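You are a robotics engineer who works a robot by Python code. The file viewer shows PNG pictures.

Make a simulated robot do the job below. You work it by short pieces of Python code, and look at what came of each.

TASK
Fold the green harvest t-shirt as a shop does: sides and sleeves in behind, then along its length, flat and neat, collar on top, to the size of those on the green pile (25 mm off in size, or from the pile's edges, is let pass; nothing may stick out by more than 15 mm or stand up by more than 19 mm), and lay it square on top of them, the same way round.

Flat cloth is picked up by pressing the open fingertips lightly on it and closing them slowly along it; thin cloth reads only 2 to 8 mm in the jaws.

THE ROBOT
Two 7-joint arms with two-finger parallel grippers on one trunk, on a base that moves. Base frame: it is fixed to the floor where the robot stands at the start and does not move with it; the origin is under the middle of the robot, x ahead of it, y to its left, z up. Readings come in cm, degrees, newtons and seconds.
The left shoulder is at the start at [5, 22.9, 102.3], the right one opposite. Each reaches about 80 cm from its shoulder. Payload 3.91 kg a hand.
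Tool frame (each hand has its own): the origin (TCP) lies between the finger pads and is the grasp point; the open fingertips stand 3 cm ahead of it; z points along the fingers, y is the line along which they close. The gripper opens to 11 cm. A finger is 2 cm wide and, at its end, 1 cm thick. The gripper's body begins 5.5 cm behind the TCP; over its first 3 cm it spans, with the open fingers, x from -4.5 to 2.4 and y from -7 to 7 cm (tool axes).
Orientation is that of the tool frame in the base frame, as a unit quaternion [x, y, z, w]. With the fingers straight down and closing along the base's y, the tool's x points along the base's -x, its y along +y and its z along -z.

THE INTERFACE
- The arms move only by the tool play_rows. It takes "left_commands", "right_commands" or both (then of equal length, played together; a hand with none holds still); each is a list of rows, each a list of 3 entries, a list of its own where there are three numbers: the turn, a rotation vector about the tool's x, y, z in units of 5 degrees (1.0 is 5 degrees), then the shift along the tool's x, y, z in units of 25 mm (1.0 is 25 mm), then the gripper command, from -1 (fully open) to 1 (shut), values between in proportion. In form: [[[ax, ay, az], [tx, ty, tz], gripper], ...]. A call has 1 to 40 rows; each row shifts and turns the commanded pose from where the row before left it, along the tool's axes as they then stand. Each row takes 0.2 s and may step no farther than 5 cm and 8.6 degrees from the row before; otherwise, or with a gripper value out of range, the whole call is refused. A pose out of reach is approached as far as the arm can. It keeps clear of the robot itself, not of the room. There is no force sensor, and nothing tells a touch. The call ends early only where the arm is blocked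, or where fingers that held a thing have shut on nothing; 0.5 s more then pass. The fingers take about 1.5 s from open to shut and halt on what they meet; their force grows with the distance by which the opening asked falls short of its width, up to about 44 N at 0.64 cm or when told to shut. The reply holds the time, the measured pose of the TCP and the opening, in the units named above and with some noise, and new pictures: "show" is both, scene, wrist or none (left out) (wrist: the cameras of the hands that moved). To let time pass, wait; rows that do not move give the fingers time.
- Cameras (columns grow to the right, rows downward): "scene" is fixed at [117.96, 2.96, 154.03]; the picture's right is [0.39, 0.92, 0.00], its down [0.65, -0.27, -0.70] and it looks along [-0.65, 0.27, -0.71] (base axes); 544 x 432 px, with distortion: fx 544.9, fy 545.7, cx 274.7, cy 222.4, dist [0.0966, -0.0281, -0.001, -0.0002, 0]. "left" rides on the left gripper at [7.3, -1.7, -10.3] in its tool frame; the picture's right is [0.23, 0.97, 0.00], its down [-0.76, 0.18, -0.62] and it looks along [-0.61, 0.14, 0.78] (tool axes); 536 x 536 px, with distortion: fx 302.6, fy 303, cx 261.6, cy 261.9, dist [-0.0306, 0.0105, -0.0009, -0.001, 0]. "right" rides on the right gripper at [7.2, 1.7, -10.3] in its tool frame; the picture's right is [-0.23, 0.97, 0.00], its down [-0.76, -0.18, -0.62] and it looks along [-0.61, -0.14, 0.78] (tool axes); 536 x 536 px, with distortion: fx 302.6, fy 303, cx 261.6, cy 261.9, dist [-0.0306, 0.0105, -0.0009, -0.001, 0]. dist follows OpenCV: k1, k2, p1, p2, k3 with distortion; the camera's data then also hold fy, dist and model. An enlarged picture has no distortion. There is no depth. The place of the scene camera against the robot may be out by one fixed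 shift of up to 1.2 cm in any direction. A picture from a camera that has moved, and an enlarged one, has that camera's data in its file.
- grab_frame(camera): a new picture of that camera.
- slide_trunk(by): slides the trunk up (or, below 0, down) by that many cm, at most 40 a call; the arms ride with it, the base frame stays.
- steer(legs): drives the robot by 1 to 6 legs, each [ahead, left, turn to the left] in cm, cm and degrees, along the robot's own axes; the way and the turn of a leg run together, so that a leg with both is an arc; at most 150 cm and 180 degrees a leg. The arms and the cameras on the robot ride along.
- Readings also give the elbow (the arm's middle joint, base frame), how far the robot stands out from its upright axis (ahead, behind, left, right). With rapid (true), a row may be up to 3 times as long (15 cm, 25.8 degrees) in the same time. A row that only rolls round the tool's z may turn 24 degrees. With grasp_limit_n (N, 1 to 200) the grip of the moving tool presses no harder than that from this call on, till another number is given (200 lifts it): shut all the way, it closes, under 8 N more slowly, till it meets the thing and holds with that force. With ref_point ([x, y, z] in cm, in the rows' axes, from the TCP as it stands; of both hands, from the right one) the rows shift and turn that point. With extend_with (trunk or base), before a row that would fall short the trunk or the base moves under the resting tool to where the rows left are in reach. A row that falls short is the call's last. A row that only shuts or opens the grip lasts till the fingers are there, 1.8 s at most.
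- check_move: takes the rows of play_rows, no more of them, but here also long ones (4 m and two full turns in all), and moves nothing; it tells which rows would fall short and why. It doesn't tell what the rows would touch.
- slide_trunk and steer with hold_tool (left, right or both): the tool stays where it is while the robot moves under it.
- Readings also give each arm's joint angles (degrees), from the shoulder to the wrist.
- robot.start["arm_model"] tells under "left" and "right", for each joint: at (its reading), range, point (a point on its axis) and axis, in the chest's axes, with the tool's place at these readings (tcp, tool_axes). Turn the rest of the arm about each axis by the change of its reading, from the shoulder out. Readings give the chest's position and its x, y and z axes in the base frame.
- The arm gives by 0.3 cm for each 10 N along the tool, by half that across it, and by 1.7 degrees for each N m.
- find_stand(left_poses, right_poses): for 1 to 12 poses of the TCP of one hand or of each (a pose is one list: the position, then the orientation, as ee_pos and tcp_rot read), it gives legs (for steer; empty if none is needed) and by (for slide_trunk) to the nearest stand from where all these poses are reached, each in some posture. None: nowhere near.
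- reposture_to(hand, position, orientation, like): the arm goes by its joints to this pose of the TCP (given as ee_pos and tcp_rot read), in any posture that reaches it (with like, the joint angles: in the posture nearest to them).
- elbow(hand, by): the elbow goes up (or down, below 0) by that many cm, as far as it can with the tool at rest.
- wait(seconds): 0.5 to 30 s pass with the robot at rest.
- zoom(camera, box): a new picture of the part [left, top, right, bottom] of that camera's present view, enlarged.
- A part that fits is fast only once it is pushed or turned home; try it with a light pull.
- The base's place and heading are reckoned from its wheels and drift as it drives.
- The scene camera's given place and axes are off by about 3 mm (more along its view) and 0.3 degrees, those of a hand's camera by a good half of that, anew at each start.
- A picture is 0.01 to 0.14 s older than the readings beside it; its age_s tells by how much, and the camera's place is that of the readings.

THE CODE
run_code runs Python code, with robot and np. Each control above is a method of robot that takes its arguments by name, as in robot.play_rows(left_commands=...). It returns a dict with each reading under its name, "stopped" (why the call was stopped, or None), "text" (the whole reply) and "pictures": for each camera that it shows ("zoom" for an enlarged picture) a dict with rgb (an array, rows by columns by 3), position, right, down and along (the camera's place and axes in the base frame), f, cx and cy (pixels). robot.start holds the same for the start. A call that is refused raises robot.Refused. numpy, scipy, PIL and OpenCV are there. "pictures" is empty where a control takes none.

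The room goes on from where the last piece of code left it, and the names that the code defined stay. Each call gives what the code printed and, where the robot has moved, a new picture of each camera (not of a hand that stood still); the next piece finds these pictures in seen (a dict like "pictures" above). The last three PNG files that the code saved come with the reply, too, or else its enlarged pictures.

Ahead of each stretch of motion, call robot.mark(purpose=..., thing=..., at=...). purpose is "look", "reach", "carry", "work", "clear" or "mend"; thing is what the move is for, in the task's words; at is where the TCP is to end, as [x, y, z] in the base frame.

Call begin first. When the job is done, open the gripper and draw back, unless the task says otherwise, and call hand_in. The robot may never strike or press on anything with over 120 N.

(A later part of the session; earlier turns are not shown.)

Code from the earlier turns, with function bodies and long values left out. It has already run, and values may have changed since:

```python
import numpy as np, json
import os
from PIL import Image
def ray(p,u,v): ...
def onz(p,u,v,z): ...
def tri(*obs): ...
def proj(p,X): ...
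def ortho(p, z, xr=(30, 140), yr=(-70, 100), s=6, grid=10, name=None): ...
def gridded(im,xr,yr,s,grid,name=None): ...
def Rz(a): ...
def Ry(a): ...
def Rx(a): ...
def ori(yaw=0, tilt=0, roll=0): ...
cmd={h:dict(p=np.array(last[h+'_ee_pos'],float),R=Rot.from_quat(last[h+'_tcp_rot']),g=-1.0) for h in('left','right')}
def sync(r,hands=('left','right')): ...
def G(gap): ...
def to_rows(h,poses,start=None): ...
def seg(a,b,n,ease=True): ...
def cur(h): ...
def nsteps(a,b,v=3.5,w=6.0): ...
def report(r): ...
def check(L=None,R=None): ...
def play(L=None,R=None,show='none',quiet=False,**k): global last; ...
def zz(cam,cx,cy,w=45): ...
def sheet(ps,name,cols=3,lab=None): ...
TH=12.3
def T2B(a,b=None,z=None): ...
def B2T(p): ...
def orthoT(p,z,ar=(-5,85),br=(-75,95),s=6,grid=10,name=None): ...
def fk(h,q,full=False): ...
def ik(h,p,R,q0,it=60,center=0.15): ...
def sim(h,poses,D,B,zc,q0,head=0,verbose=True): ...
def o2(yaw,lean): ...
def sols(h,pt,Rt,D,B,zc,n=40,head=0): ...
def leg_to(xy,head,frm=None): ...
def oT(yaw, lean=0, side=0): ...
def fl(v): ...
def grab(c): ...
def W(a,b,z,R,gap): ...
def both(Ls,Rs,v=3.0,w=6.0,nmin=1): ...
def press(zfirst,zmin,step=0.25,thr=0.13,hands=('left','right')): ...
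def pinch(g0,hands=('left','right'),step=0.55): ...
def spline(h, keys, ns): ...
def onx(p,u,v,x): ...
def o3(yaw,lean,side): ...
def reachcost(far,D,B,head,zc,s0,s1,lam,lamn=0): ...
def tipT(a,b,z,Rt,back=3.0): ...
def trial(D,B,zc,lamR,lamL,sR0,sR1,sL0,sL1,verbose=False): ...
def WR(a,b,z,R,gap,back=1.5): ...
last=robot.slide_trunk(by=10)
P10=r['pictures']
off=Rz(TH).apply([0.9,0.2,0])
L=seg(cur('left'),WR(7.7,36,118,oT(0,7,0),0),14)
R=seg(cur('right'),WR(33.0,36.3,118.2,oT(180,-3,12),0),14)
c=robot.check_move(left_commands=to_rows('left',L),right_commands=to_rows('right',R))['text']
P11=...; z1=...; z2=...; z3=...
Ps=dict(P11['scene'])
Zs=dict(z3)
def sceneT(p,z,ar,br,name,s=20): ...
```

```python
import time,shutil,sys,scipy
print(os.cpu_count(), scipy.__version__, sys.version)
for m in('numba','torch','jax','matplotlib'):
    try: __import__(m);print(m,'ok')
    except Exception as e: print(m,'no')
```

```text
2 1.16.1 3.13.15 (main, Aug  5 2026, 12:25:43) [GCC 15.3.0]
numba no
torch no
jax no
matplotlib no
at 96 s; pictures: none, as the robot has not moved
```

```python
src=r'''
import numpy as np, cv2, pickle, copy
from scipy.spatial import cKDTree, Delaunay
import scipy.sparse as sp
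from scipy.spatial.transform import Rotation as Rot
g=981.
class Cloth:
    def __init__(s,h=1.45,Lg=1.7,mut=0.4,muc=0.4,th=1.0,kt=2000,kc=120):
        half=[(24.7,0),(24.7,41.3),(29.3,39.5),(37.7,52.8),(21,63.9),(7.6,69.8),(4,68)]
        poly=np.array(half+[(-u,v) for u,v in half[::-1]],np.float32)
        du=24.7/round(24.7/(h*0.866));P=[]
        for i in range(-32,33):
            for j in range(0,52):
                p=(i*du,(j+0.5*(i%2))*h)
                if cv2.pointPolygonTest(poly,p,True)>=-0.25:P.append(p)
        U=np.array(P);T=Delaunay(U+1e-7*np.random.default_rng(0).normal(size=U.shape)).simplices
        e=np.linalg.norm(U[T]-U[np.roll(T,1,1)],axis=2).max(1);T=T[e<h*1.1]
        used=np.unique(T);mp=-np.ones(len(U),int);mp[used]=np.arange(len(used));U=U[used];T=mp[T]
        a=U[T[:,1]]-U[T[:,0]];b=U[T[:,2]]-U[T[:,0]];ar=(a[:,0]*b[:,1]-a[:,1]*b[:,0])/2
        T[ar<0]=T[ar<0][:,::-1];s.U=U;s.T=T;n=s.n=len(U);A=h*du
        ed={}
        for t in T:
            for k in range(3): ed.setdefault(tuple(sorted((t[k],t[(k+1)%3]))),[]).append(t[(k+2)%3])
        E=np.array(list(ed));s.L0=np.linalg.norm(U[E[:,0]]-U[E[:,1]],axis=1);m=len(E)
        s.D=sp.csr_matrix((np.r_[np.ones(m),-np.ones(m)],(np.r_[np.arange(m),np.arange(m)],np.r_[E[:,0],E[:,1]])),shape=(m,n));s.DT=s.D.T.tocsr()
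        H=np.array([list(k)+v for k,v in ed.items() if len(v)==2]);k=len(H)
        K=sp.csr_matrix((np.tile([1,1,-1,-1.],k),(np.repeat(np.arange(k),4),H.ravel())),shape=(k,n))
        s.Q=(K.T@K).tocsr()*(1.155*Lg**3*g/(0.75*h*h)/A)
        s.kt=0.866*kt*g/A;s.kc=0.866*kc*g/A;s.h=h;s.mut=mut;s.muc=muc;s.th0=th;s.th=np.full(n,th)
        s.TN=sp.csr_matrix((np.ones(T.size),(T.ravel(),np.repeat(np.arange(len(T)),3))),shape=(n,len(T)))
        s.X=np.c_[U,np.full(n,th/2)];s.V=np.zeros((n,3));s.gr={};s.box=None;s.damp=2.0
    def strip(s,un=-14.4,uf=13.6):
        u=s.U[:,0];t=s.th0;X=np.c_[s.U,np.full(s.n,2.9*t)]
        for uc,sg,r in((un,-1,1.2*t),(uf,1,0.65*t)):
            q=sg*(u-uc)+np.pi*r/2;m=q>0;ph=np.minimum(q[m]/r,np.pi)
            X[m,0]=uc-sg*np.pi*r/2+sg*(r*np.sin(ph)-np.maximum(q[m]-np.pi*r,0));X[m,2]=2.9*t-r*(1-np.cos(ph))
        s.X=X
    def normals(s):
        X=s.X;T=s.T;N=s.TN@np.cross(X[T[:,1]]-X[T[:,0]],X[T[:,2]]-X[T[:,0]]);return N/(np.linalg.norm(N,axis=1)[:,None]+1e-9)
    def contacts(s):
        p=cKDTree(s.X).query_pairs(s.th0+0.65,output_type='ndarray');i,j=p.T
        dm=s.U[i]-s.U[j];k=(dm*dm).sum(1)>2.6**2;i=i[k];j=j[k];N=s.normals()
        d=s.X[i]-s.X[j];ni=N[i];nj=N[j];nn=ni+nj*np.sign((ni*nj).sum(1))[:,None];nn/=np.linalg.norm(nn,axis=1)[:,None]+1e-9
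        dn=(d*nn).sum(1);t=(s.th[i]+s.th[j])/2;k=((d*d).sum(1)-dn*dn<1.0)&(np.abs(dn)<t+0.25)
        i=i[k];j=j[k];s.cn=nn[k]*np.sign(dn[k])[:,None];s.ct=t[k];m=len(i)
        s.C=sp.csr_matrix((np.tile([1,-1.],m),np.c_[i,j].ravel(),np.arange(0,2*m+1,2)),shape=(m,s.n));s.CT=s.C.T.tocsr()
        c=np.bincount(np.r_[i,j],minlength=s.n);s.cw=1.3/(c[i]+c[j])
    def grasp(s,name,p,ax,opening,wid=2.4,zmin=-1):
        # pinch at p, closing along the horizontal unit vector ax: nodes of all layers above zmin become a ridge
        ax=np.r_[ax,0.];w=np.cross([0,0,1],ax);d=s.X-np.r_[p,0];y=d@ax;x=d@w
        idx=np.where((np.abs(x)<wid/2)&(np.abs(y)<opening/2)&(s.X[:,2]>zmin))[0];z=s.X[idx,2];z0=z.min()
        off=0.2+0.35*(z-z0);yy=y[idx];loc=np.outer(x[idx],w)+np.outer(np.clip(yy,-off,off),ax)
        loc[:,2]=opening/2-np.maximum(np.abs(yy),off*0.7)+off*1.2
        o=np.r_[p,z0];s.gr[name]=dict(idx=idx,loc=loc,o=o,R=Rot.identity(),x0=s.X[idx]-o,w=0.)
        s.thick()
    def hold(s,name,idx):
        o=s.X[idx].mean(0);s.gr[name]=dict(idx=idx,loc=s.X[idx]-o,o=o,R=Rot.identity(),x0=s.X[idx]-o,w=1.)
    def thick(s):
        if not s.gr: s.tht=np.full(s.n,s.th0);return
        idx=np.concatenate([G['idx'] for G in s.gr.values()]);d=cKDTree(s.U[idx]).query(s.U)[0];s.tht=s.th0*np.clip(0.35+0.15*d,0,1)
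    def release(s,name=None):
        s.gr={} if name is None else {k:v for k,v in s.gr.items() if k!=name};s.thick()
    def floor(s):
        if s.box is None: return 0.
        x0,x1,y0,y1,hh=s.box;X=s.X;e=np.minimum(np.minimum(X[:,0]-x0,x1-X[:,0]),np.minimum(X[:,1]-y0,y1-X[:,1]));return hh*np.clip(e/1.5+1,0,1)
    def run(s,T,moves=None,dt=6e-4):
        # moves: name -> (shift, rotvec in degrees)
        ns=int(T/dt/10);moves=moves or {};st={k:(G['o'].copy(),G['R'],G['w']) for k,G in s.gr.items()}
        X=s.X;V=s.V
        if not hasattr(s,'tht'): s.thick()
        for it in range(ns):
            f=(it+1)/ns;f=0.5*f+0.25*(1-np.cos(np.pi*f));pi=[];pv=[];s.th+=np.clip(s.tht-s.th,-0.01,0.01)
            for k,G in s.gr.items():
                sh,rv=moves.get(k,((0,0,0),(0,0,0)));G['o']=st[k][0]+f*np.array(sh,float);G['R']=Rot.from_rotvec(np.radians(rv)*f)*st[k][1];G['w']=st[k][2]+(1-st[k][2])*f
                tg=G['o']+G['R'].apply(G['loc']*G['w']+G['x0']*(1-G['w']));pi.append(G['idx']);pv.append((tg-X[G['idx']])/(10*dt))
            if pi: pi=np.concatenate(pi);pv=np.concatenate(pv)
            s.contacts();fl=s.floor()+s.th/2
            for k in range(10):
                d=s.D@X;L=np.sqrt(np.einsum('ij,ij->i',d,d));e=L-s.L0
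                t=np.where(e>0,s.kt,s.kc)*e/L
                F=-(s.DT@(d*t[:,None]+(s.D@V)*40.))-s.Q@X;F[:,2]-=g
                fn=np.maximum(s.ct-np.einsum('ij,ij->i',s.C@X,s.cn),0)*3e4
                V+=dt*(F+s.CT@(s.cn*fn[:,None]));V*=1-s.damp*dt
                rv=s.C@V;vn=np.einsum('ij,ij->i',rv,s.cn);vt=rv-s.cn*vn[:,None];sp_=np.sqrt(np.einsum('ij,ij->i',vt,vt))+1e-9
                V-=s.CT@(vt*np.minimum(s.muc*fn*dt/sp_,s.cw)[:,None]+s.cn*(vn*(fn>0)*0.03)[:,None])
                jn=np.maximum(np.minimum((fl-X[:,2])/dt,5.)-V[:,2],0);V[:,2]+=jn
                V[:,:2]*=np.maximum(0,1-s.mut*jn/(np.hypot(V[:,0],V[:,1])+1e-9))[:,None]
                if len(pi): V[pi]=pv
                X+=dt*V
    def draw(s,view,c=None,sc=6,size=(330,480)):
        # view: 'top','bottom','side' (along x),'end' (along y), or 'iso'
        X=s.X-(np.r_[(s.X.min(0)+s.X.max(0))/2] if c is None else np.array(c))
        M={'top':[[1,0,0],[0,1,0],[0,0,1]],'bottom':[[-1,0,0],[0,1,0],[0,0,-1]],'side':[[0,1,0],[0,0,1],[1,0,0]],'end':[[1,0,0],[0,0,1],[0,-1,0]],'back':[[-1,0,0],[0,0,1],[0,1,0]],'iso':[[.8,.6,0],[-.3,.4,.866],[.52,-.69,.5]]}[view]
        Y=X@np.array(M,float).T;im=np.full((size[1],size[0],3),235,np.uint8);P=np.c_[size[0]/2+sc*Y[:,0],size[1]/2-sc*Y[:,1]]
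        for k in range(-50,51,10): cv2.line(im,(int(size[0]/2+sc*k),0),(int(size[0]/2+sc*k),size[1]),(205,205,205));cv2.line(im,(0,int(size[1]/2+sc*k)),(size[0],int(size[1]/2+sc*k)),(205,205,205))
        T=s.T;n=np.cross(Y[T[:,1]]-Y[T[:,0]],Y[T[:,2]]-Y[T[:,0]]);n/=np.linalg.norm(n,axis=1)[:,None]+1e-9;uu=s.U[T].mean(1)
        for k in np.argsort(Y[T,2].mean(1)):
            sh=0.35+0.65*abs(n[k]@[.35,.35,.87]);col=np.array([120,190,70] if n[k,2]>0 else [220,160,70],float)
            if abs(uu[k,0])>14.2: col=col*[.7,.9,1]+[0,0,110]
            cv2.fillConvexPoly(im,np.round(P[T[k]]*8).astype(np.int32),[float(x) for x in col*sh],cv2.LINE_8,3)
        return im
    def widths(s,vs=(1,16,32,48,60)):
        out=[]
        for v in vs:
            m=(np.abs(s.U[:,1]-v)<1.0);x=s.X[m,0];u=s.U[m,0];out.append((v,round(float(x.max()-x.min()),1),round(float(u[x.argmin()]),1),round(float(u[x.argmax()]),1)))
        return out
'''
open('/workdir/runs/start0/mycloth.py','w').write(src)
sys.path.insert(0,'/workdir/runs/start0')
import mycloth,importlib,copy,pickle;importlib.reload(mycloth)
t0=time.time();c0=mycloth.Cloth();c0.strip();c0.damp=8;c0.run(1.0);c0.damp=2
print(c0.n,time.time()-t0,c0.widths(),c0.X[:,2].max())
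def show(ims,name='sim.png'): Image.fromarray(np.hstack(ims)).save(name)
show([c0.draw('top'),c0.draw('bottom'),c0.draw('end')])
```

```text
2090 1.2194271087646484 [(1, 27.3, -14.8, 13.6), (16, 27.3, -14.8, 13.6), (32, 27.4, -14.8, 13.6), (48, 27.4, -14.8, 13.6), (60, 27.4, -14.8, 13.6)] 2.476018568442832
at 96 s; pictures: sim.png
```

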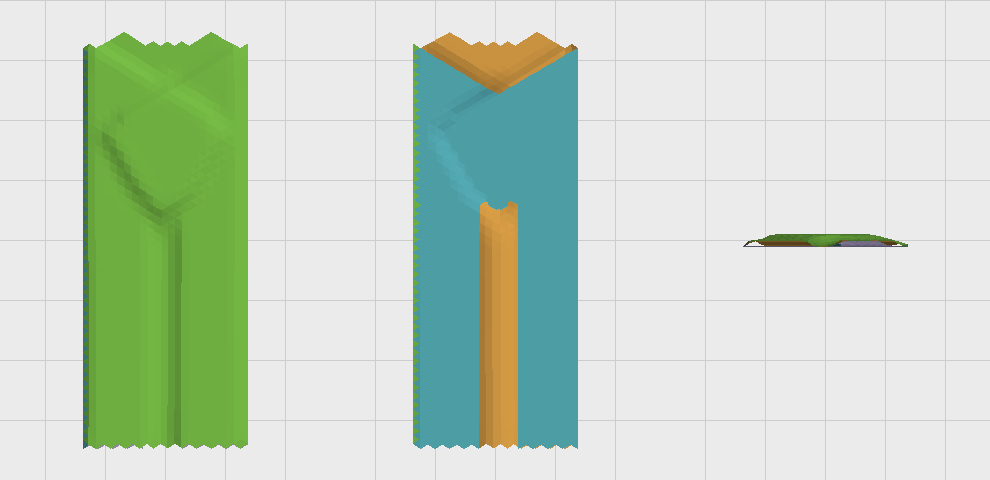

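```python
src=src.replace("s.Q=(K.T@K).tocsr()*(1.155*Lg**3*g/(0.75*h*h)/A)","s.K=K;s.KT=K.T.tocsr();s.kb=(1.155*Lg**3*g/(0.75*h*h)/A)")
src=src.replace("F=-(s.DT@(d*t[:,None]+(s.D@V)*40.))-s.Q@X;F[:,2]-=g",
"b=s.K@X;sn=np.clip(np.sqrt(np.einsum('ij,ij->i',b,b))/(1.732*s.h),1e-4,0.96);fb=s.kb*np.arcsin(sn)/(sn*np.sqrt(1-sn*sn))\n                F=-(s.DT@(d*t[:,None]+(s.D@V)*40.))-s.KT@(b*fb[:,None]);F[:,2]-=g")
src=src.replace("kc=120","kc=400")
open('/workdir/runs/start0/mycloth.py','w').write(src);importlib.reload(mycloth)
def mk(**k):
    c=mycloth.Cloth(**k);c.strip();c.damp=8;c.run(1.0);c.damp=2;return c
def hang(c0,dn,df,peel=25,lean=0):
    c=copy.deepcopy(c0);x0,x1=c.X[:,0].min(),c.X[:,0].max()
    c.grasp('n',(x0+dn,32.5),(0,1),7.5);c.grasp('f',(x1-df,32.5),(0,1),7.5);c.run(0.6)
    c.run(1.0,{'n':((0,0,10),(0,0,0)),'f':((0,0,10),(0,0,0))})
    c.run(2.5,{'n':((-0.15,peel,28),(0,-lean,0)),'f':((0.15,peel,28),(0,lean,0))});c.damp=5;c.run(1.5);c.damp=2;return c
t0=time.time();ims=[]
c0=mk(Lg=2.0);print(c0.widths(),c0.X[:,2].max())
c1=hang(c0,2.3,2.3);print(c1.widths(),time.time()-t0)
show([c0.draw('end',size=(260,400)),c1.draw('end',size=(260,400)),c1.draw('side',size=(160,400)),c1.draw('bottom',size=(260,400)),c1.draw('iso',size=(260,400))])
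```

```text
Traceback (most recent call last):
  File "code44", line 6, in <module>
    open('/workdir/runs/start0/mycloth.py','w').write(src);importlib.reload(mycloth)
                                                           ~~~~~~~~~~~~~~~~^^^^^^^^^
ImportError: module mycloth not in sys.modules
at 96 s; pictures: none, as the robot has not moved
```

```python
MC={};exec(src,MC)
def mk(**k):
    c=MC['Cloth'](**k);c.strip();c.damp=8;c.run(1.0);c.damp=2;return c
def hang(c0,dn,df,peel=25,lean=0):
    c=copy.deepcopy(c0);x0,x1=c.X[:,0].min(),c.X[:,0].max()
    c.grasp('n',(x0+dn,32.5),(0,1),7.5);c.grasp('f',(x1-df,32.5),(0,1),7.5);c.run(0.6)
    c.run(1.0,{'n':((0,0,10),(0,0,0)),'f':((0,0,10),(0,0,0))})
    c.run(2.5,{'n':((-0.15,peel,28),(0,-lean,0)),'f':((0.15,peel,28),(0,lean,0))});c.damp=5;c.run(1.5);c.damp=2;return c
t0=time.time();ims=[]
c0=mk(Lg=2.0);print(c0.widths(),c0.X[:,2].max())
c1=hang(c0,2.3,2.3);print(c1.widths(),time.time()-t0)
def views(c): return [c.draw('end',size=(260,300)),c.draw('side',size=(160,300)),c.draw('bottom',size=(260,300)),c.draw('iso',size=(260,300))]
show([c0.draw('end',size=(260,300))]+views(c1))
```

```text
[(1, 27.0, -14.8, 13.6), (16, 26.9, -14.8, 13.6), (32, 27.0, -14.8, 13.6), (48, 27.0, -14.8, 13.6), (60, 27.0, -14.8, 13.6)] 2.4620939354695337
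[(1, 29.2, -17.3, 16.1), (16, 28.2, -16.1, 14.8), (32, 27.4, -14.8, 13.6), (48, 30.0, -17.3, 16.1), (60, 33.5, -19.8, 17.3)] 8.863563776016235
at 96 s; pictures: sim.png
```

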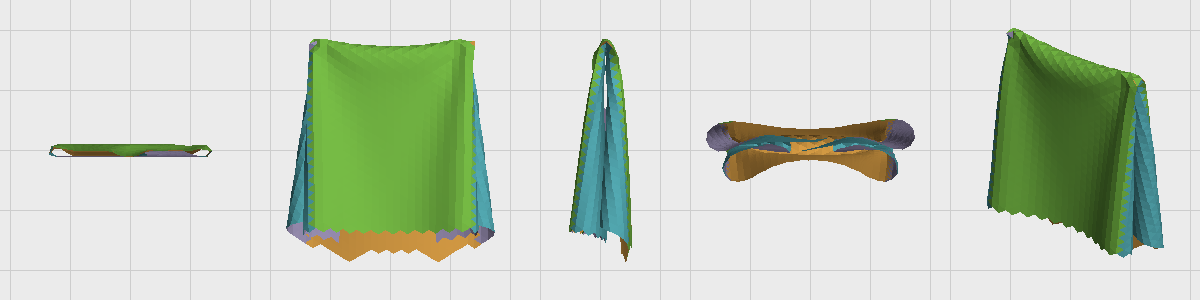

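```python
def lay(c1,sg=-1,drag=4,tilt=30):
    c=copy.deepcopy(c1);h=c.gr['n']['o'][2]-2.0
    mv=((0,sg*(h-6+drag),-h),(-sg*tilt,0,0))
    c.run(3.5,{k:mv for k in c.gr});c.release();c.damp=5;c.run(1.2);c.damp=2;return c
def flatviews(c): return [c.draw('top',size=(260,300)),c.draw('bottom',size=(260,300))]
rows=[];RES={}
for d in(2.3,5.5,8.0):
    ch=c1 if d==2.3 else hang(c0,d,d);cl=lay(ch);RES[d]=(ch,cl)
    print(d,'hang',ch.widths(),'\n   laid',cl.widths(),round(cl.X[:,2].max(),1))
    rows.append(np.hstack(views(ch)[:3]+flatviews(cl)))
Image.fromarray(np.vstack(rows)).save('sim.png')
```

```text
2.3 hang [(1, 29.2, -17.3, 16.1), (16, 28.2, -16.1, 14.8), (32, 27.4, -14.8, 13.6), (48, 30.0, -17.3, 16.1), (60, 33.5, -19.8, 17.3)] 
   laid [(1, 31.8, -17.3, 16.1), (16, 24.7, -13.6, 12.3), (32, 27.2, -14.8, 13.6), (48, 32.1, -17.3, 16.1), (60, 35.4, -18.5, 17.3)] 5.7
5.5 hang [(1, 25.9, -16.1, 14.8), (16, 26.2, -14.8, 14.8), (32, 26.9, -13.6, 13.6), (48, 27.6, -16.1, 14.8), (60, 29.3, -16.1, 16.1)] 
   laid [(1, 28.0, -14.8, 14.8), (16, 25.7, -13.6, 13.6), (32, 26.7, -13.6, 13.6), (48, 29.8, -16.1, 16.1), (60, 31.4, -16.1, 16.1)] 4.8
8.0 hang [(1, 23.1, -14.8, 13.6), (16, 24.9, -14.8, 13.6), (32, 27.5, -14.8, 13.6), (48, 26.0, -14.8, 14.8), (60, 26.6, -16.1, 14.8)] 
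   laid [(1, 26.3, -13.6, 13.6), (16, 26.5, -13.6, 13.6), (32, 27.6, -14.8, 13.6), (48, 29.3, -16.1, 14.8), (60, 29.6, -16.1, 14.8)] 4.5
at 96 s; pictures: sim.png
```

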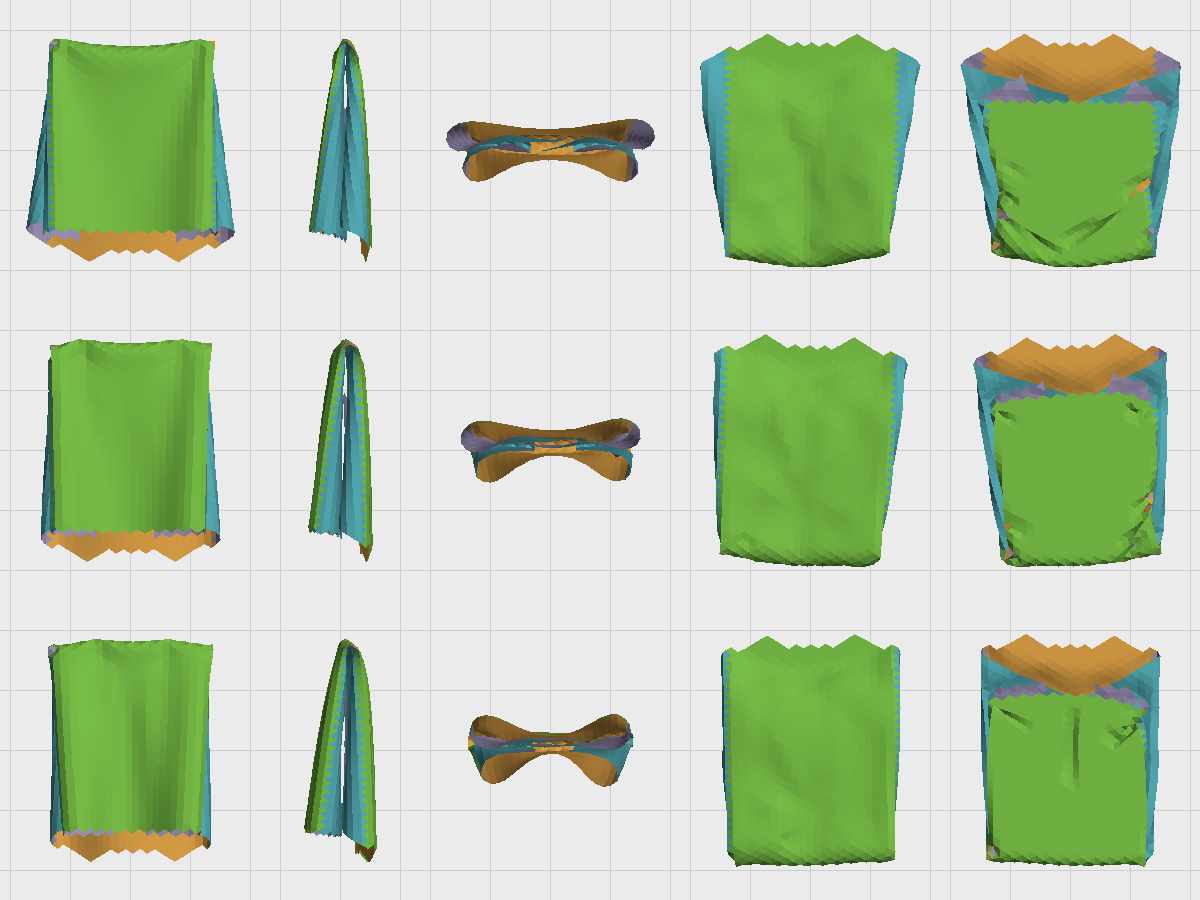

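```python
ch,cl=RES[2.3]
def near_idx(c,x,y0,y1,w=1.2): return np.where((np.abs(c.X[:,0]-x)<w)&(c.X[:,1]>y0)&(c.X[:,1]<y1))[0]
rows=[]
# (a) regrip the fold edge farther in
c=copy.deepcopy(cl)
for k,x in(('n',-5.5),('f',4.5)):
    y=c.X[np.abs(c.X[:,0]-x)<1.2,1].min();c.hold(k,near_idx(c,x,y-1,y+4.0))
c.run(2.5,{k:((0,25,37),(-90,0,0)) for k in 'nf'});c.damp=5;c.run(1.5);c.damp=2
ca=c;cal=lay(ca);print('a',ca.widths(),'\n  ',cal.widths());rows.append(np.hstack(views(ca)[:3]+flatviews(cal)))
# (b) reverse hang by the open end
c=copy.deepcopy(cl);yh=c.X[c.U[:,1]<1,1].mean()
for k,x in(('n',-5.5),('f',4.5)): c.hold(k,near_idx(c,x,yh-2.5,yh+2.5))
c.run(2.5,{k:((0,-25,36),(90,0,0)) for k in 'nf'});c.damp=5;c.run(1.5);c.damp=2
cb=c;cbl=lay(cb,sg=1);print('b',cb.widths(),'\n  ',cbl.widths());rows.append(np.hstack(views(cb)[:3]+flatviews(cbl)))
# (d) strong inward lean with the present grip
c=copy.deepcopy(ch);c.run(1.5,{'n':((-0.8,0,0),(0,-45,0)),'f':((0.8,0,0),(0,45,0))});c.run(1.0)
cd=c;cdl=lay(cd);print('d',cd.widths(),'\n  ',cdl.widths());rows.append(np.hstack(views(cd)[:3]+flatviews(cdl)))
Image.fromarray(np.vstack(rows)).save('sim.png')
# (c) straight descent
c=copy.deepcopy(ch);ims=[]
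for i in range(5):
    c.run(0.8,{k:((0,0,-7),(0,0,0)) for k in 'nf'});ims.append(c.draw('side',size=(260,240)))
show(ims,'sim2.png')
```

```text
a [(1, 19.1, -16.1, 17.3), (16, 21.3, -13.6, 14.8), (32, 27.2, -14.8, 13.6), (48, 25.4, -17.3, 16.1), (60, 25.3, -19.8, 17.3)] 
   [(1, 24.1, -16.1, 18.5), (16, 22.1, -12.3, 14.8), (32, 27.7, -14.8, 13.6), (48, 31.7, -17.3, 16.1), (60, 35.1, -18.5, 17.3)]
b [(1, 11.3, -7.4, 4.9), (16, 24.4, -18.5, 13.6), (32, 23.2, -14.8, 13.6), (48, 29.3, -17.3, 16.1), (60, 19.1, -17.3, 17.3)] 
   [(1, 20.9, -8.6, 19.8), (16, 30.9, -23.5, 14.8), (32, 27.6, -14.8, 13.6), (48, 31.6, -17.3, 16.1), (60, 33.6, -18.5, 17.3)]
d [(1, 28.8, -18.5, 18.5), (16, 29.2, -17.3, 16.1), (32, 33.2, -13.6, 13.6), (48, 31.6, -18.5, 17.3), (60, 34.2, -22.2, 19.8)] 
   [(1, 33.5, -21.0, 18.5), (16, 28.2, -16.1, 18.5), (32, 26.9, -14.8, 13.6), (48, 35.3, -19.8, 18.5), (60, 42.1, -22.2, 21.0)]
at 96 s; pictures: sim.png, sim2.png
```

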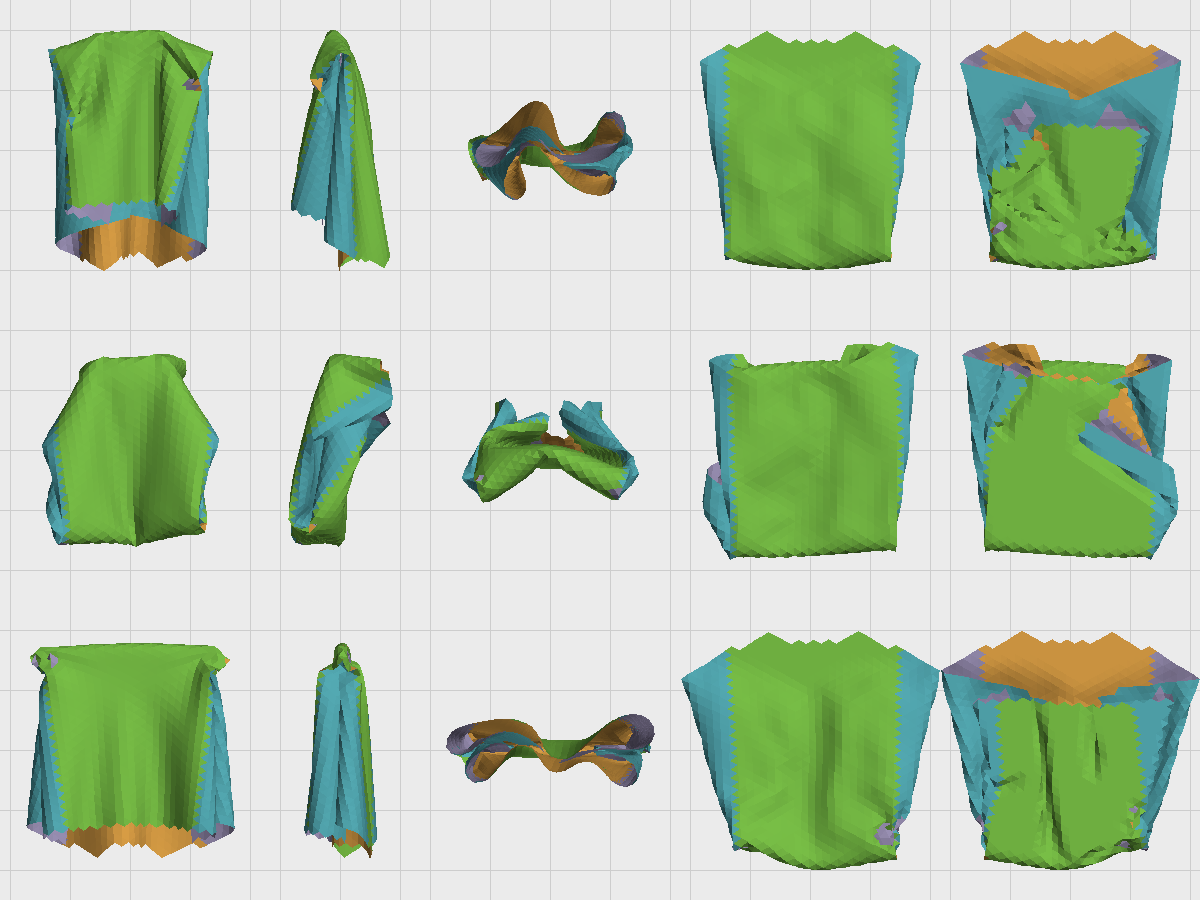

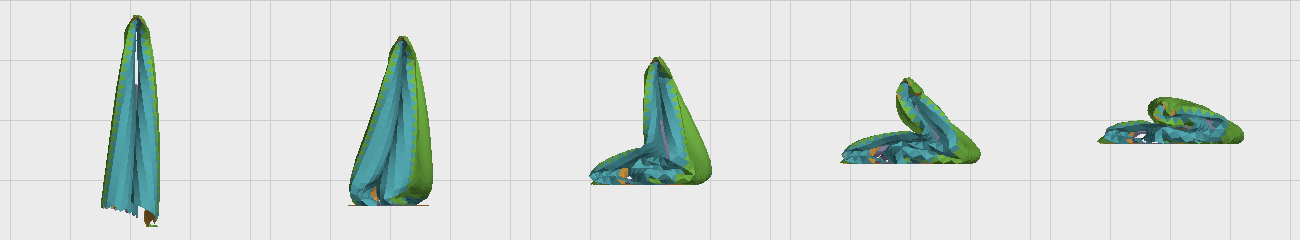

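```python
def seq(c,steps,size=(260,200)):
    c=copy.deepcopy(c);ims=[]
    for T,db,dz in steps:
        c.run(T,{k:((0,db,dz),(0,0,0)) for k in c.gr});ims.append(c.draw('side',size=size,sc=4))
    return c,ims
print('hem z',ch.X[ch.U[:,1]<1,2].min(),'collar z',ch.X[:,2].min(),'o',ch.gr['n']['o'])
z0=ch.X[:,2].min()-0.5
rows=[];TENT={}
for nm,st in [('A',[(1.2,-3,-z0),(1.0,-5,-4.5),(0.8,0,-5),(0.8,0,-7),(1.6,0,-16)]),('B',[(1.2,-3,-z0),(1.0,-6,-4.5),(0.8,4,-5),(0.8,0,-7),(1.6,0,-16)]),('C',[(1.2,-3,-z0),(0.6,-6,-4.0),(0.4,0,-5.5),(0.4,0,-7),(0.8,0,-16)])]:
    c,ims=seq(ch,st);TENT[nm]=c;rows.append(np.hstack(ims))
Image.fromarray(np.vstack(rows)).save('sim2.png')
rows=[]
for ln in(25,50):
    c=copy.deepcopy(ch);dx=2.2*np.sin(np.radians(ln));c.run(1.5,{'n':((-dx,0,0),(0,ln,0)),'f':((dx,0,0),(0,-ln,0))});c.run(1.0)
    cl_=lay(c);print(ln,c.widths(),'\n  ',cl_.widths());rows.append(np.hstack(views(c)[:3]+flatviews(cl_)))
Image.fromarray(np.vstack(rows)).save('sim.png')
```

```text
hem z 8.869661896463372 collar z 5.600440191823114 o [-11.77  57.5   38.5 ]
25 [(1, 33.5, -18.5, 18.5), (16, 30.5, -17.3, 16.1), (32, 26.2, -14.8, 13.6), (48, 32.3, -18.5, 17.3), (60, 37.6, -21.0, 19.8)] 
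   [(1, 37.1, -19.8, 18.5), (16, 27.9, -17.3, 13.6), (32, 26.4, -14.8, 13.6), (48, 34.8, -18.5, 18.5), (60, 39.5, -21.0, 19.8)]
50 [(1, 37.5, -21.0, 21.0), (16, 33.1, -18.5, 17.3), (32, 24.8, -14.8, 13.6), (48, 34.7, -19.8, 18.5), (60, 42.1, -23.5, 22.2)] 
   [(1, 46.1, -24.7, 22.2), (16, 37.3, -23.5, 17.3), (32, 25.9, -14.8, 13.6), (48, 38.2, -21.0, 19.8), (60, 45.1, -23.5, 23.5)]
at 96 s; pictures: sim2.png, sim.png
```

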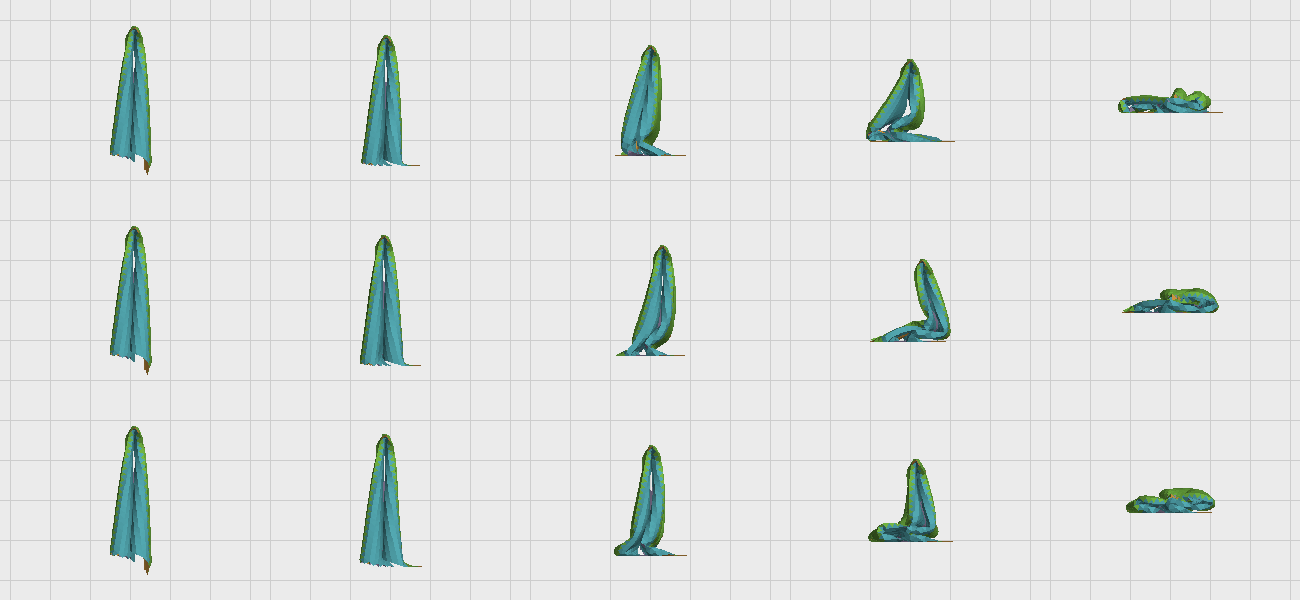

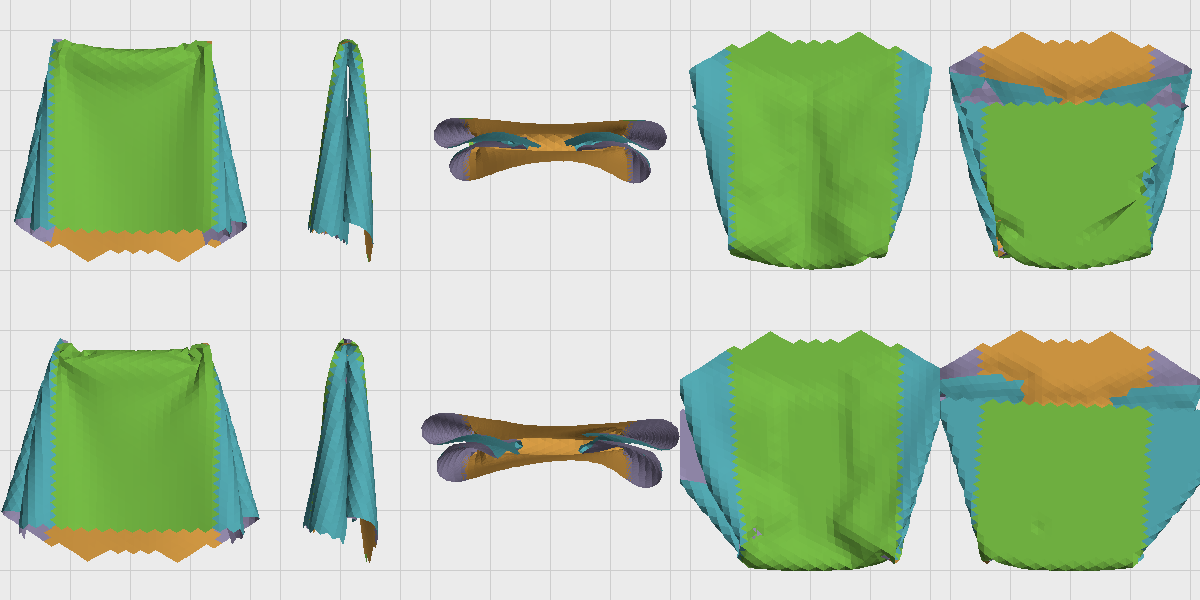

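```python
rows=[];LEAN={}
for ln,piv in((15,2.5),(30,2.5),(45,2.5),(30,1.0)):
    c=copy.deepcopy(ch);dx=piv*np.sin(np.radians(ln));c.run(1.5,{'n':((dx,0,0),(0,-ln,0)),'f':((-dx,0,0),(0,ln,0))});c.run(1.0)
    cl_=lay(c);LEAN[ln,piv]=(c,cl_);print(ln,piv,c.widths(),'\n  ',cl_.widths());rows.append(np.hstack(views(c)[:3]+flatviews(cl_)))
Image.fromarray(np.vstack(rows)).save('sim.png')
```

```text
15 2.5 [(1, 28.1, -16.1, 16.1), (16, 27.3, -16.1, 14.8), (32, 27.7, -14.8, 13.6), (48, 29.2, -17.3, 16.1), (60, 32.7, -19.8, 17.3)] 
   [(1, 30.7, -17.3, 14.8), (16, 26.5, -14.8, 13.6), (32, 26.7, -14.8, 13.6), (48, 32.7, -18.5, 16.1), (60, 35.6, -19.8, 17.3)]
30 2.5 [(1, 27.0, -16.1, 16.1), (16, 26.1, -16.1, 14.8), (32, 27.8, -13.6, 13.6), (48, 28.4, -17.3, 16.1), (60, 31.9, -19.8, 17.3)] 
   [(1, 31.1, -18.5, 17.3), (16, 28.0, -14.8, 14.8), (32, 26.9, -14.8, 13.6), (48, 33.3, -18.5, 16.1), (60, 35.2, -19.8, 17.3)]
45 2.5 [(1, 26.2, -16.1, 17.3), (16, 25.3, -16.1, 16.1), (32, 27.7, -13.6, 13.6), (48, 27.8, -17.3, 16.1), (60, 31.5, -19.8, 17.3)] 
   [(1, 34.8, -18.5, 17.3), (16, 28.7, -16.1, 14.8), (32, 26.0, -14.8, 13.6), (48, 33.9, -18.5, 17.3), (60, 37.2, -19.8, 18.5)]
30 1.0 [(1, 27.4, -17.3, 16.1), (16, 27.2, -16.1, 14.8), (32, 29.5, -13.6, 13.6), (48, 29.6, -17.3, 16.1), (60, 32.7, -19.8, 17.3)] 
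   [(1, 34.1, -18.5, 17.3), (16, 28.1, -14.8, 14.8), (32, 26.8, -14.8, 13.6), (48, 34.2, -18.5, 17.3), (60, 37.4, -19.8, 18.5)]
at 96 s; pictures: sim.png
```

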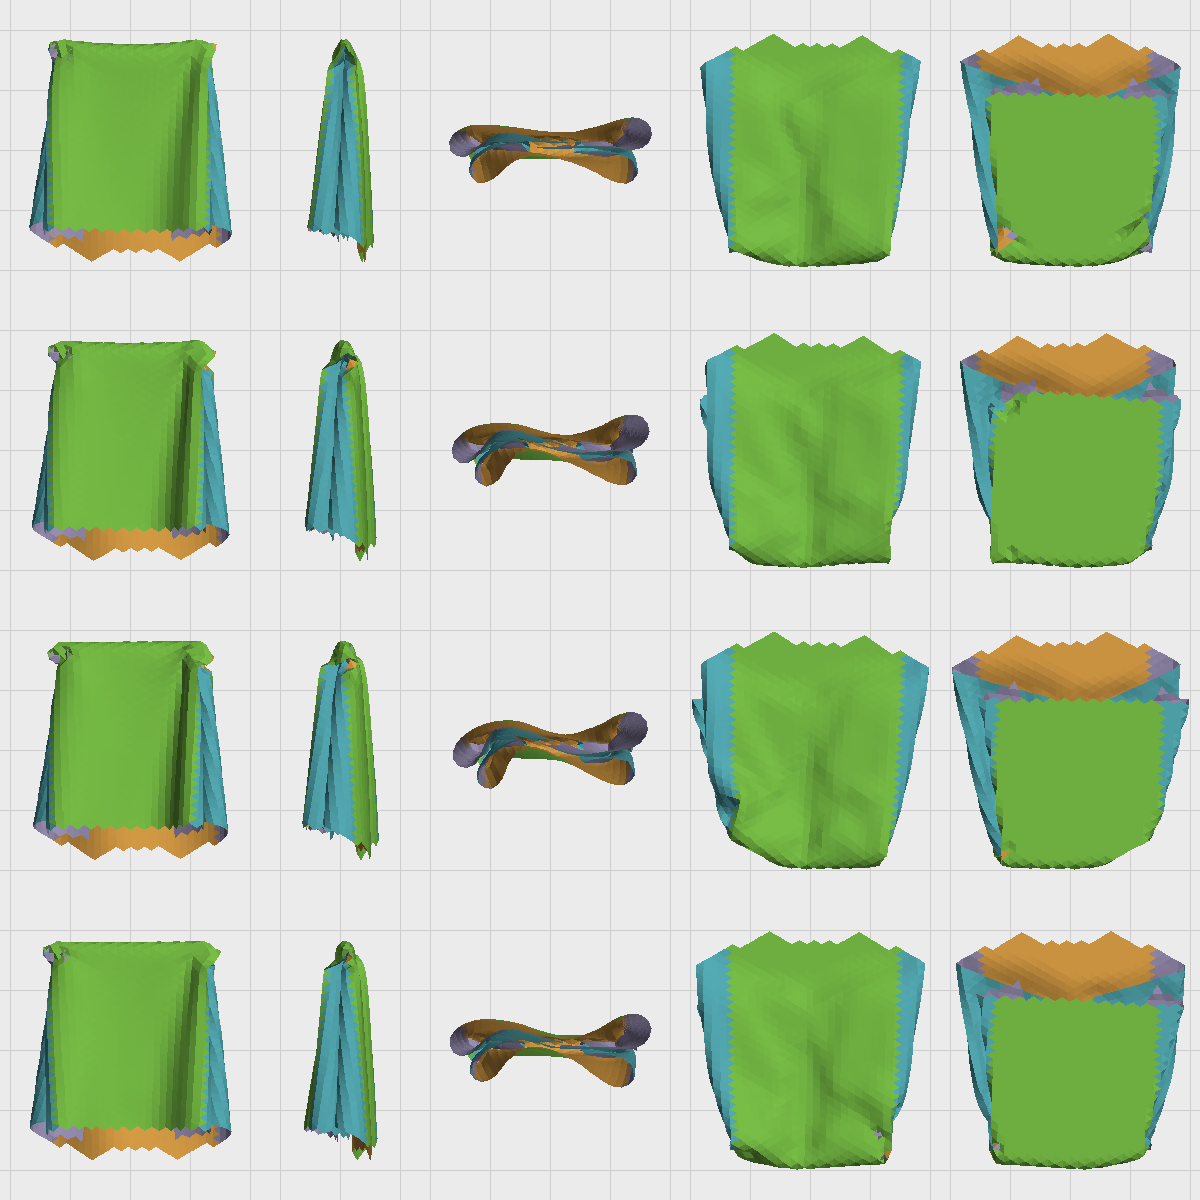

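```python
def tips(c,dv=2.6):
    return {k:np.where((np.abs(c.U[:,0]-u)<1.9)&(c.U[:,1]>69.8-dv-0.7))[0] for k,u in(('n',-7.4),('f',7.4))}
def go(c,T,sh,rv=(0,0,0)): c.run(T,{k:(sh,rv) for k in c.gr})
def settle(c): c.release();c.damp=5;c.run(1.0);c.damp=2
big=dict(size=(250,470))
ims=[];ims2=[];OPEN={}
for nm,hh in(('low',6),('mid',18)):
    c=copy.deepcopy(cl)
    for k,i in tips(c).items(): c.hold(k,i)
    go(c,1.0,(0,0,hh));go(c,2.5,(0,35,0));ims2.append(c.draw('side',size=(420,200),sc=5));go(c,2.5,(0,35,0));go(c,1.5,(0,hh,-hh));settle(c)
    OPEN[nm]=c;print(nm,c.widths(),np.ptp(c.X[:,1]));ims+=[c.draw('top',**big),c.draw('bottom',**big)]
c=copy.deepcopy(cl)
for k,i in tips(c).items(): c.hold(k,i)
go(c,1.5,(0,-20,16),(80,0,0));ims2.append(c.draw('side',size=(420,200),sc=5));go(c,1.5,(0,-30,0),(60,0,0));go(c,2,(0,-28,-16),(30,0,0));settle(c);OPEN['turn']=c
print('turn',c.widths(),np.ptp(c.X[:,1]));ims+=[c.draw('top',**big)]
show(ims);show(ims2,'sim2.png')
```

```text
low [(1, 35.0, -19.8, 17.3), (16, 33.8, -18.5, 16.1), (32, 33.2, -18.5, 16.1), (48, 30.7, -16.1, 16.1), (60, 26.0, -12.3, 16.1)] 70.10357561818341
mid [(1, 35.0, -21.0, 16.1), (16, 33.6, -19.8, 16.1), (32, 32.4, -18.5, 14.8), (48, 29.5, -16.1, 14.8), (60, 24.5, -12.3, 13.6)] 70.31568680093868
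turn [(1, 29.4, -16.1, 14.8), (16, 32.6, -17.3, 16.1), (32, 35.9, -19.8, 17.3), (48, 32.9, -18.5, 16.1), (60, 23.8, -12.3, 12.3)] 69.5926216425187
at 96 s; pictures: sim.png, sim2.png
```

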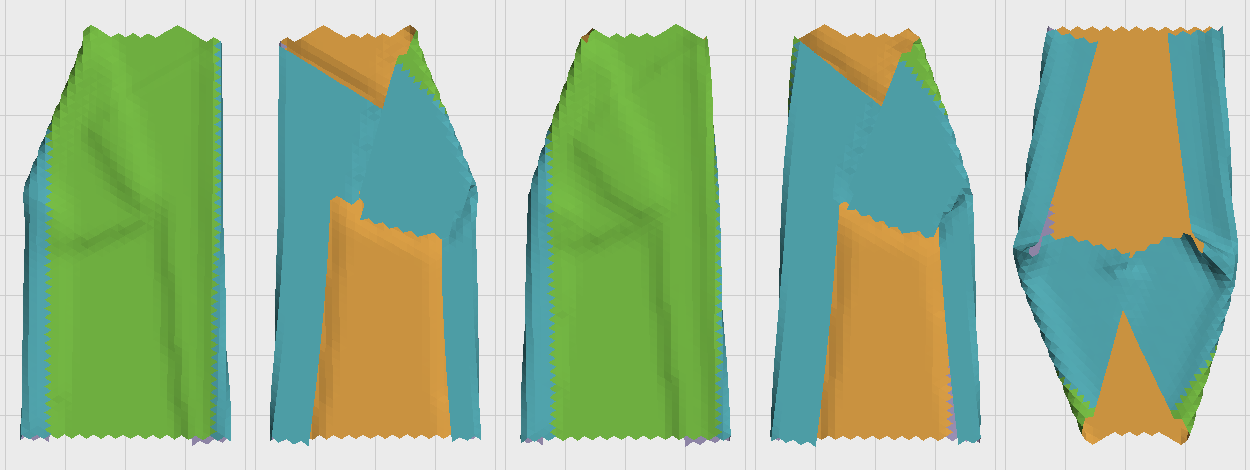

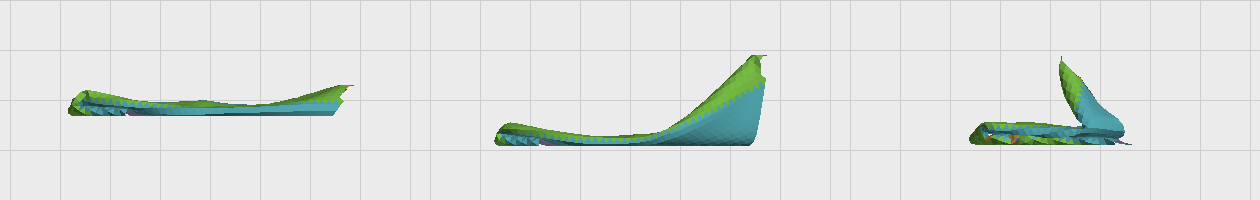

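```python
def pin2(c0,dn,df,v=32.5,op=7.5):
    c=copy.deepcopy(c0);m=np.abs(c.U[:,1]-v)<3;x0,x1=c.X[m,0].min(),c.X[m,0].max();y=c.X[m&(np.abs(c.U[:,0])<5),1].mean()
    c.grasp('n',(x0+dn,y),(0,1),op);c.grasp('f',(x1-df,y),(0,1),op);c.run(0.6);return c
def summ(c):
    m=c.U[:,1];return dict(w=[w[1] for w in c.widths()],W=round(float(np.ptp(c.X[:,0])),1),L=round(float(np.ptp(c.X[:,1])),1),hem_short=round(float(c.X[:,1].max()-c.X[(m<1)&(np.abs(c.U[:,0])<13),1].mean()),1),top=round(float(c.X[:,2].max()),1))
ims=[];ims2=[]
for nm,d,hh in(('hang',8,0),('hang',9.5,0),('roll',8,16),('roll',9.5,16),('roll',8,24)):
    c=pin2(c0,d,d)
    if nm=='hang':
        go(c,3,(0,0,37));c.run(1.5);go(c,3.5,(0,-35,-35.5),(30,0,0))
    else:
        go(c,1.5,(0,-6,hh));go(c,2,(0,-24,0),(30,0,0));ims2.append(c.draw('side',size=(400,200),sc=5));go(c,2,(0,-24,0));go(c,2,(0,-hh-2,-hh+1.5))
    settle(c);print(nm,d,hh,summ(c));ims.append(np.vstack(flatviews(c)))
show(ims);show(ims2,'sim2.png')
```

```text
hang 8 0 {'w': [27.3, 25.4, 27.2, 29.2, 29.6], 'W': 29.8, 'L': 39.0, 'hem_short': 10.5, 'top': 5.5}
hang 9.5 0 {'w': [25.9, 25.5, 27.1, 27.9, 28.2], 'W': 28.4, 'L': 38.6, 'hem_short': 11.0, 'top': 5.4}
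roll 8 16 {'w': [27.5, 27.9, 26.7, 27.0, 26.9], 'W': 28.5, 'L': 37.0, 'hem_short': 6.1, 'top': 4.3}
roll 9.5 16 {'w': [27.5, 27.8, 26.6, 26.7, 26.5], 'W': 28.9, 'L': 37.2, 'hem_short': 6.3, 'top': 4.4}
roll 8 24 {'w': [28.4, 27.9, 26.9, 27.6, 28.3], 'W': 28.7, 'L': 36.7, 'hem_short': 5.8, 'top': 4.1}
at 96 s; pictures: sim.png, sim2.png
```

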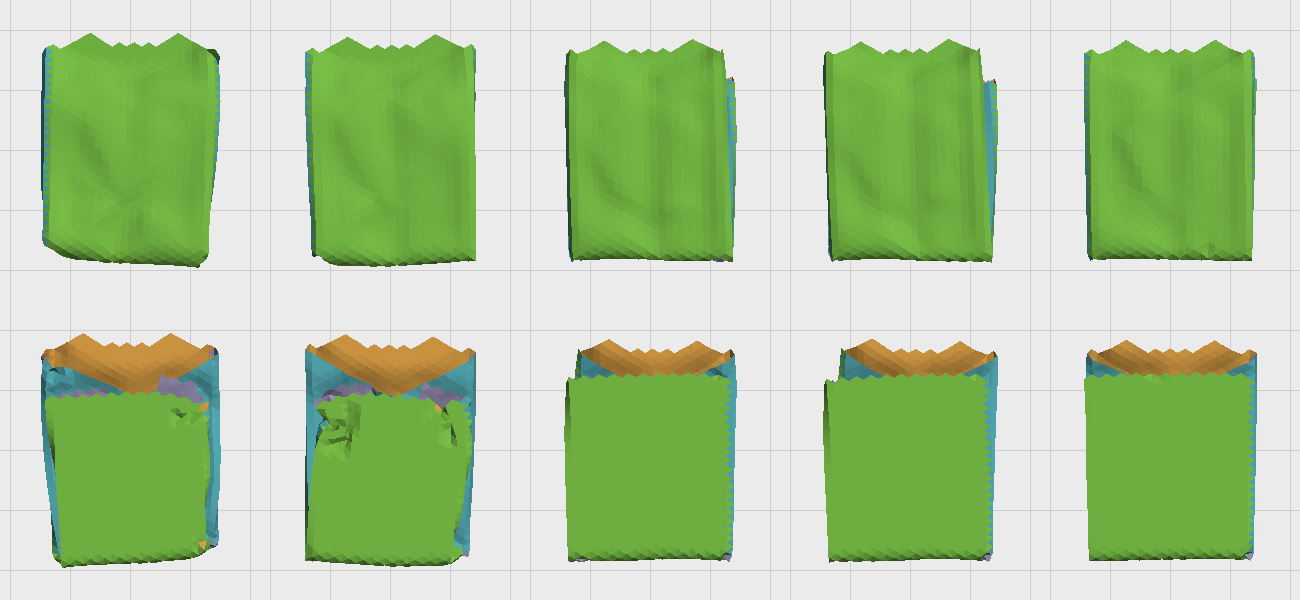

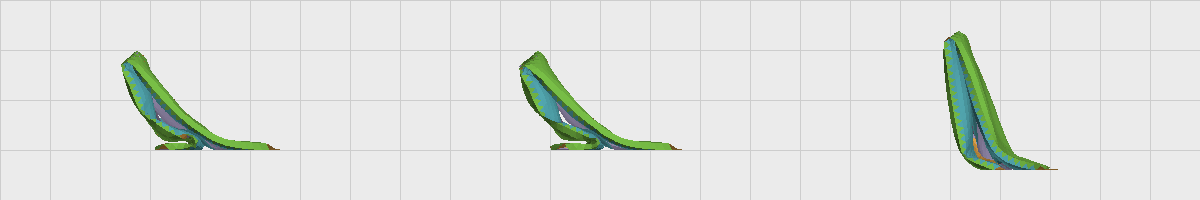

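```python
def walk(da,db,hold=None):
    global last
    x,y,hd=last['robot x, y, heading']
    d=Rz(TH-hd).apply([da,db,0]);kw={} if hold is None else {'hold_tool':hold}
    r=robot.steer(legs=[[float(d[0]),float(d[1]),0.0]],**kw);last=r;sync(r);print('walk',r['stopped'],r['robot x, y, heading'],'chest T',B2T(r['chest position']),np.degrees(np.arctan2(r['chest axes'][0][1],r['chest axes'][0][0])).round(2))
    return r
def refT(h,back=1.5): return B2T(cmd[h]['p']+back*cmd[h]['R'].apply([0,0,1]))
robot.mark(purpose="mend",thing="green harvest t-shirt, lay it down to open it again",at=fl(T2B(8,-12,92.5)))
r=walk(0,-24.5)
l0,r0=refT('left'),refT('right');print(l0,r0)
Bc=B2T(r['chest position'])[1]
ks=[(Bc+8,114.5,12),(Bc+2,109.5,14),(Bc-9,98.5,18),(Bc-16,91.5,20)];ns=[4,4,7,6]
L=spline('left',[WR(l0[0],b,z,oT(0,4,0),0) for b,z,s in ks],ns)
R=spline('right',[WR(l0[0]+24.8,b+0.5,z+0.2,oT(180,-3,s),0) for b,z,s in ks],ns)
c=robot.check_move(left_commands=to_rows('left',L),right_commands=to_rows('right',R))['text'];print(c)
```

```text
walk None [35.57, -2.19, 12.0] chest T [-22.3    4.47 126.22] 12.24
[  7.5   10.72 117.97] [ 32.69  10.86 118.04]
every row is in reach
at 100 s; pictures: scene, right, left
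```

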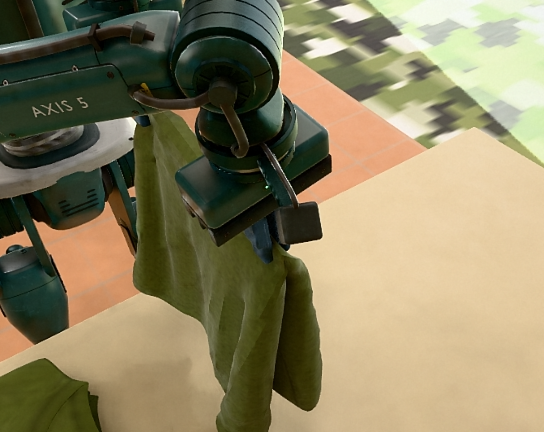

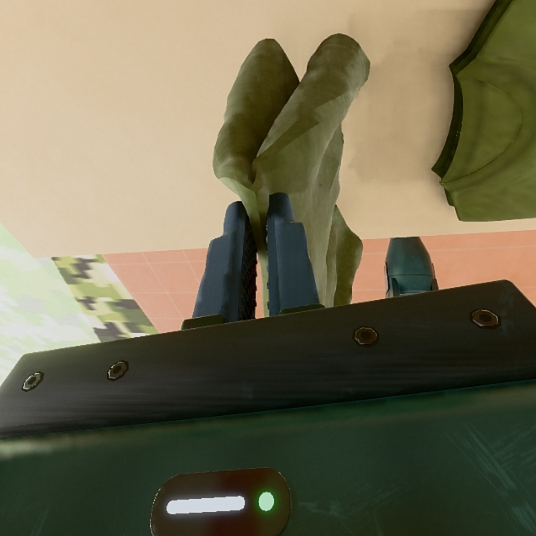

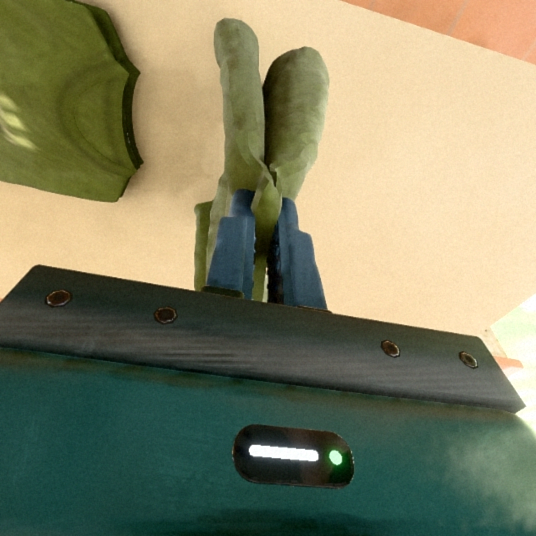

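```python
P12=dict(seen)
r=play(L,R,show='both');P13=r['pictures']
orthoT(P13['scene'],82.5,ar=(-5,50),br=(-20,50),s=12,grid=5,name='o3.png')
orthoT(P13['left'],82.5,ar=(-5,50),br=(-30,40),s=12,grid=5,name='o1.png')
orthoT(P13['right'],82.5,ar=(-5,50),br=(-30,40),s=12,grid=5,name='o2.png')
```

```text
t 106.2 stopped None
left [68.05, -11.68, 93.02] err [-0.03  0.01  0.02] 0.2 gap 0.83 q [76.6, -15.4, -105.6, 85.4, 73.7, -78.3, 104.9] elb [65.6, 17.29, 119.0]
right [92.53, -6.29, 93.1] err [ 0.04  0.09 -0.01] 0.2 gap 0.75 q [63.6, 31.2, -72.3, 67.3, 86.9, -76.3, -150.2] elb [72.8, -32.51, 114.59]
base [35.58, -2.21, 12.0] chest [35.66, -2.37, 126.31] out [65.0, 30.0, 30.0, 44.0]
at 106 s; pictures: scene, right, left, o3.png, o1.png, o2.png
```

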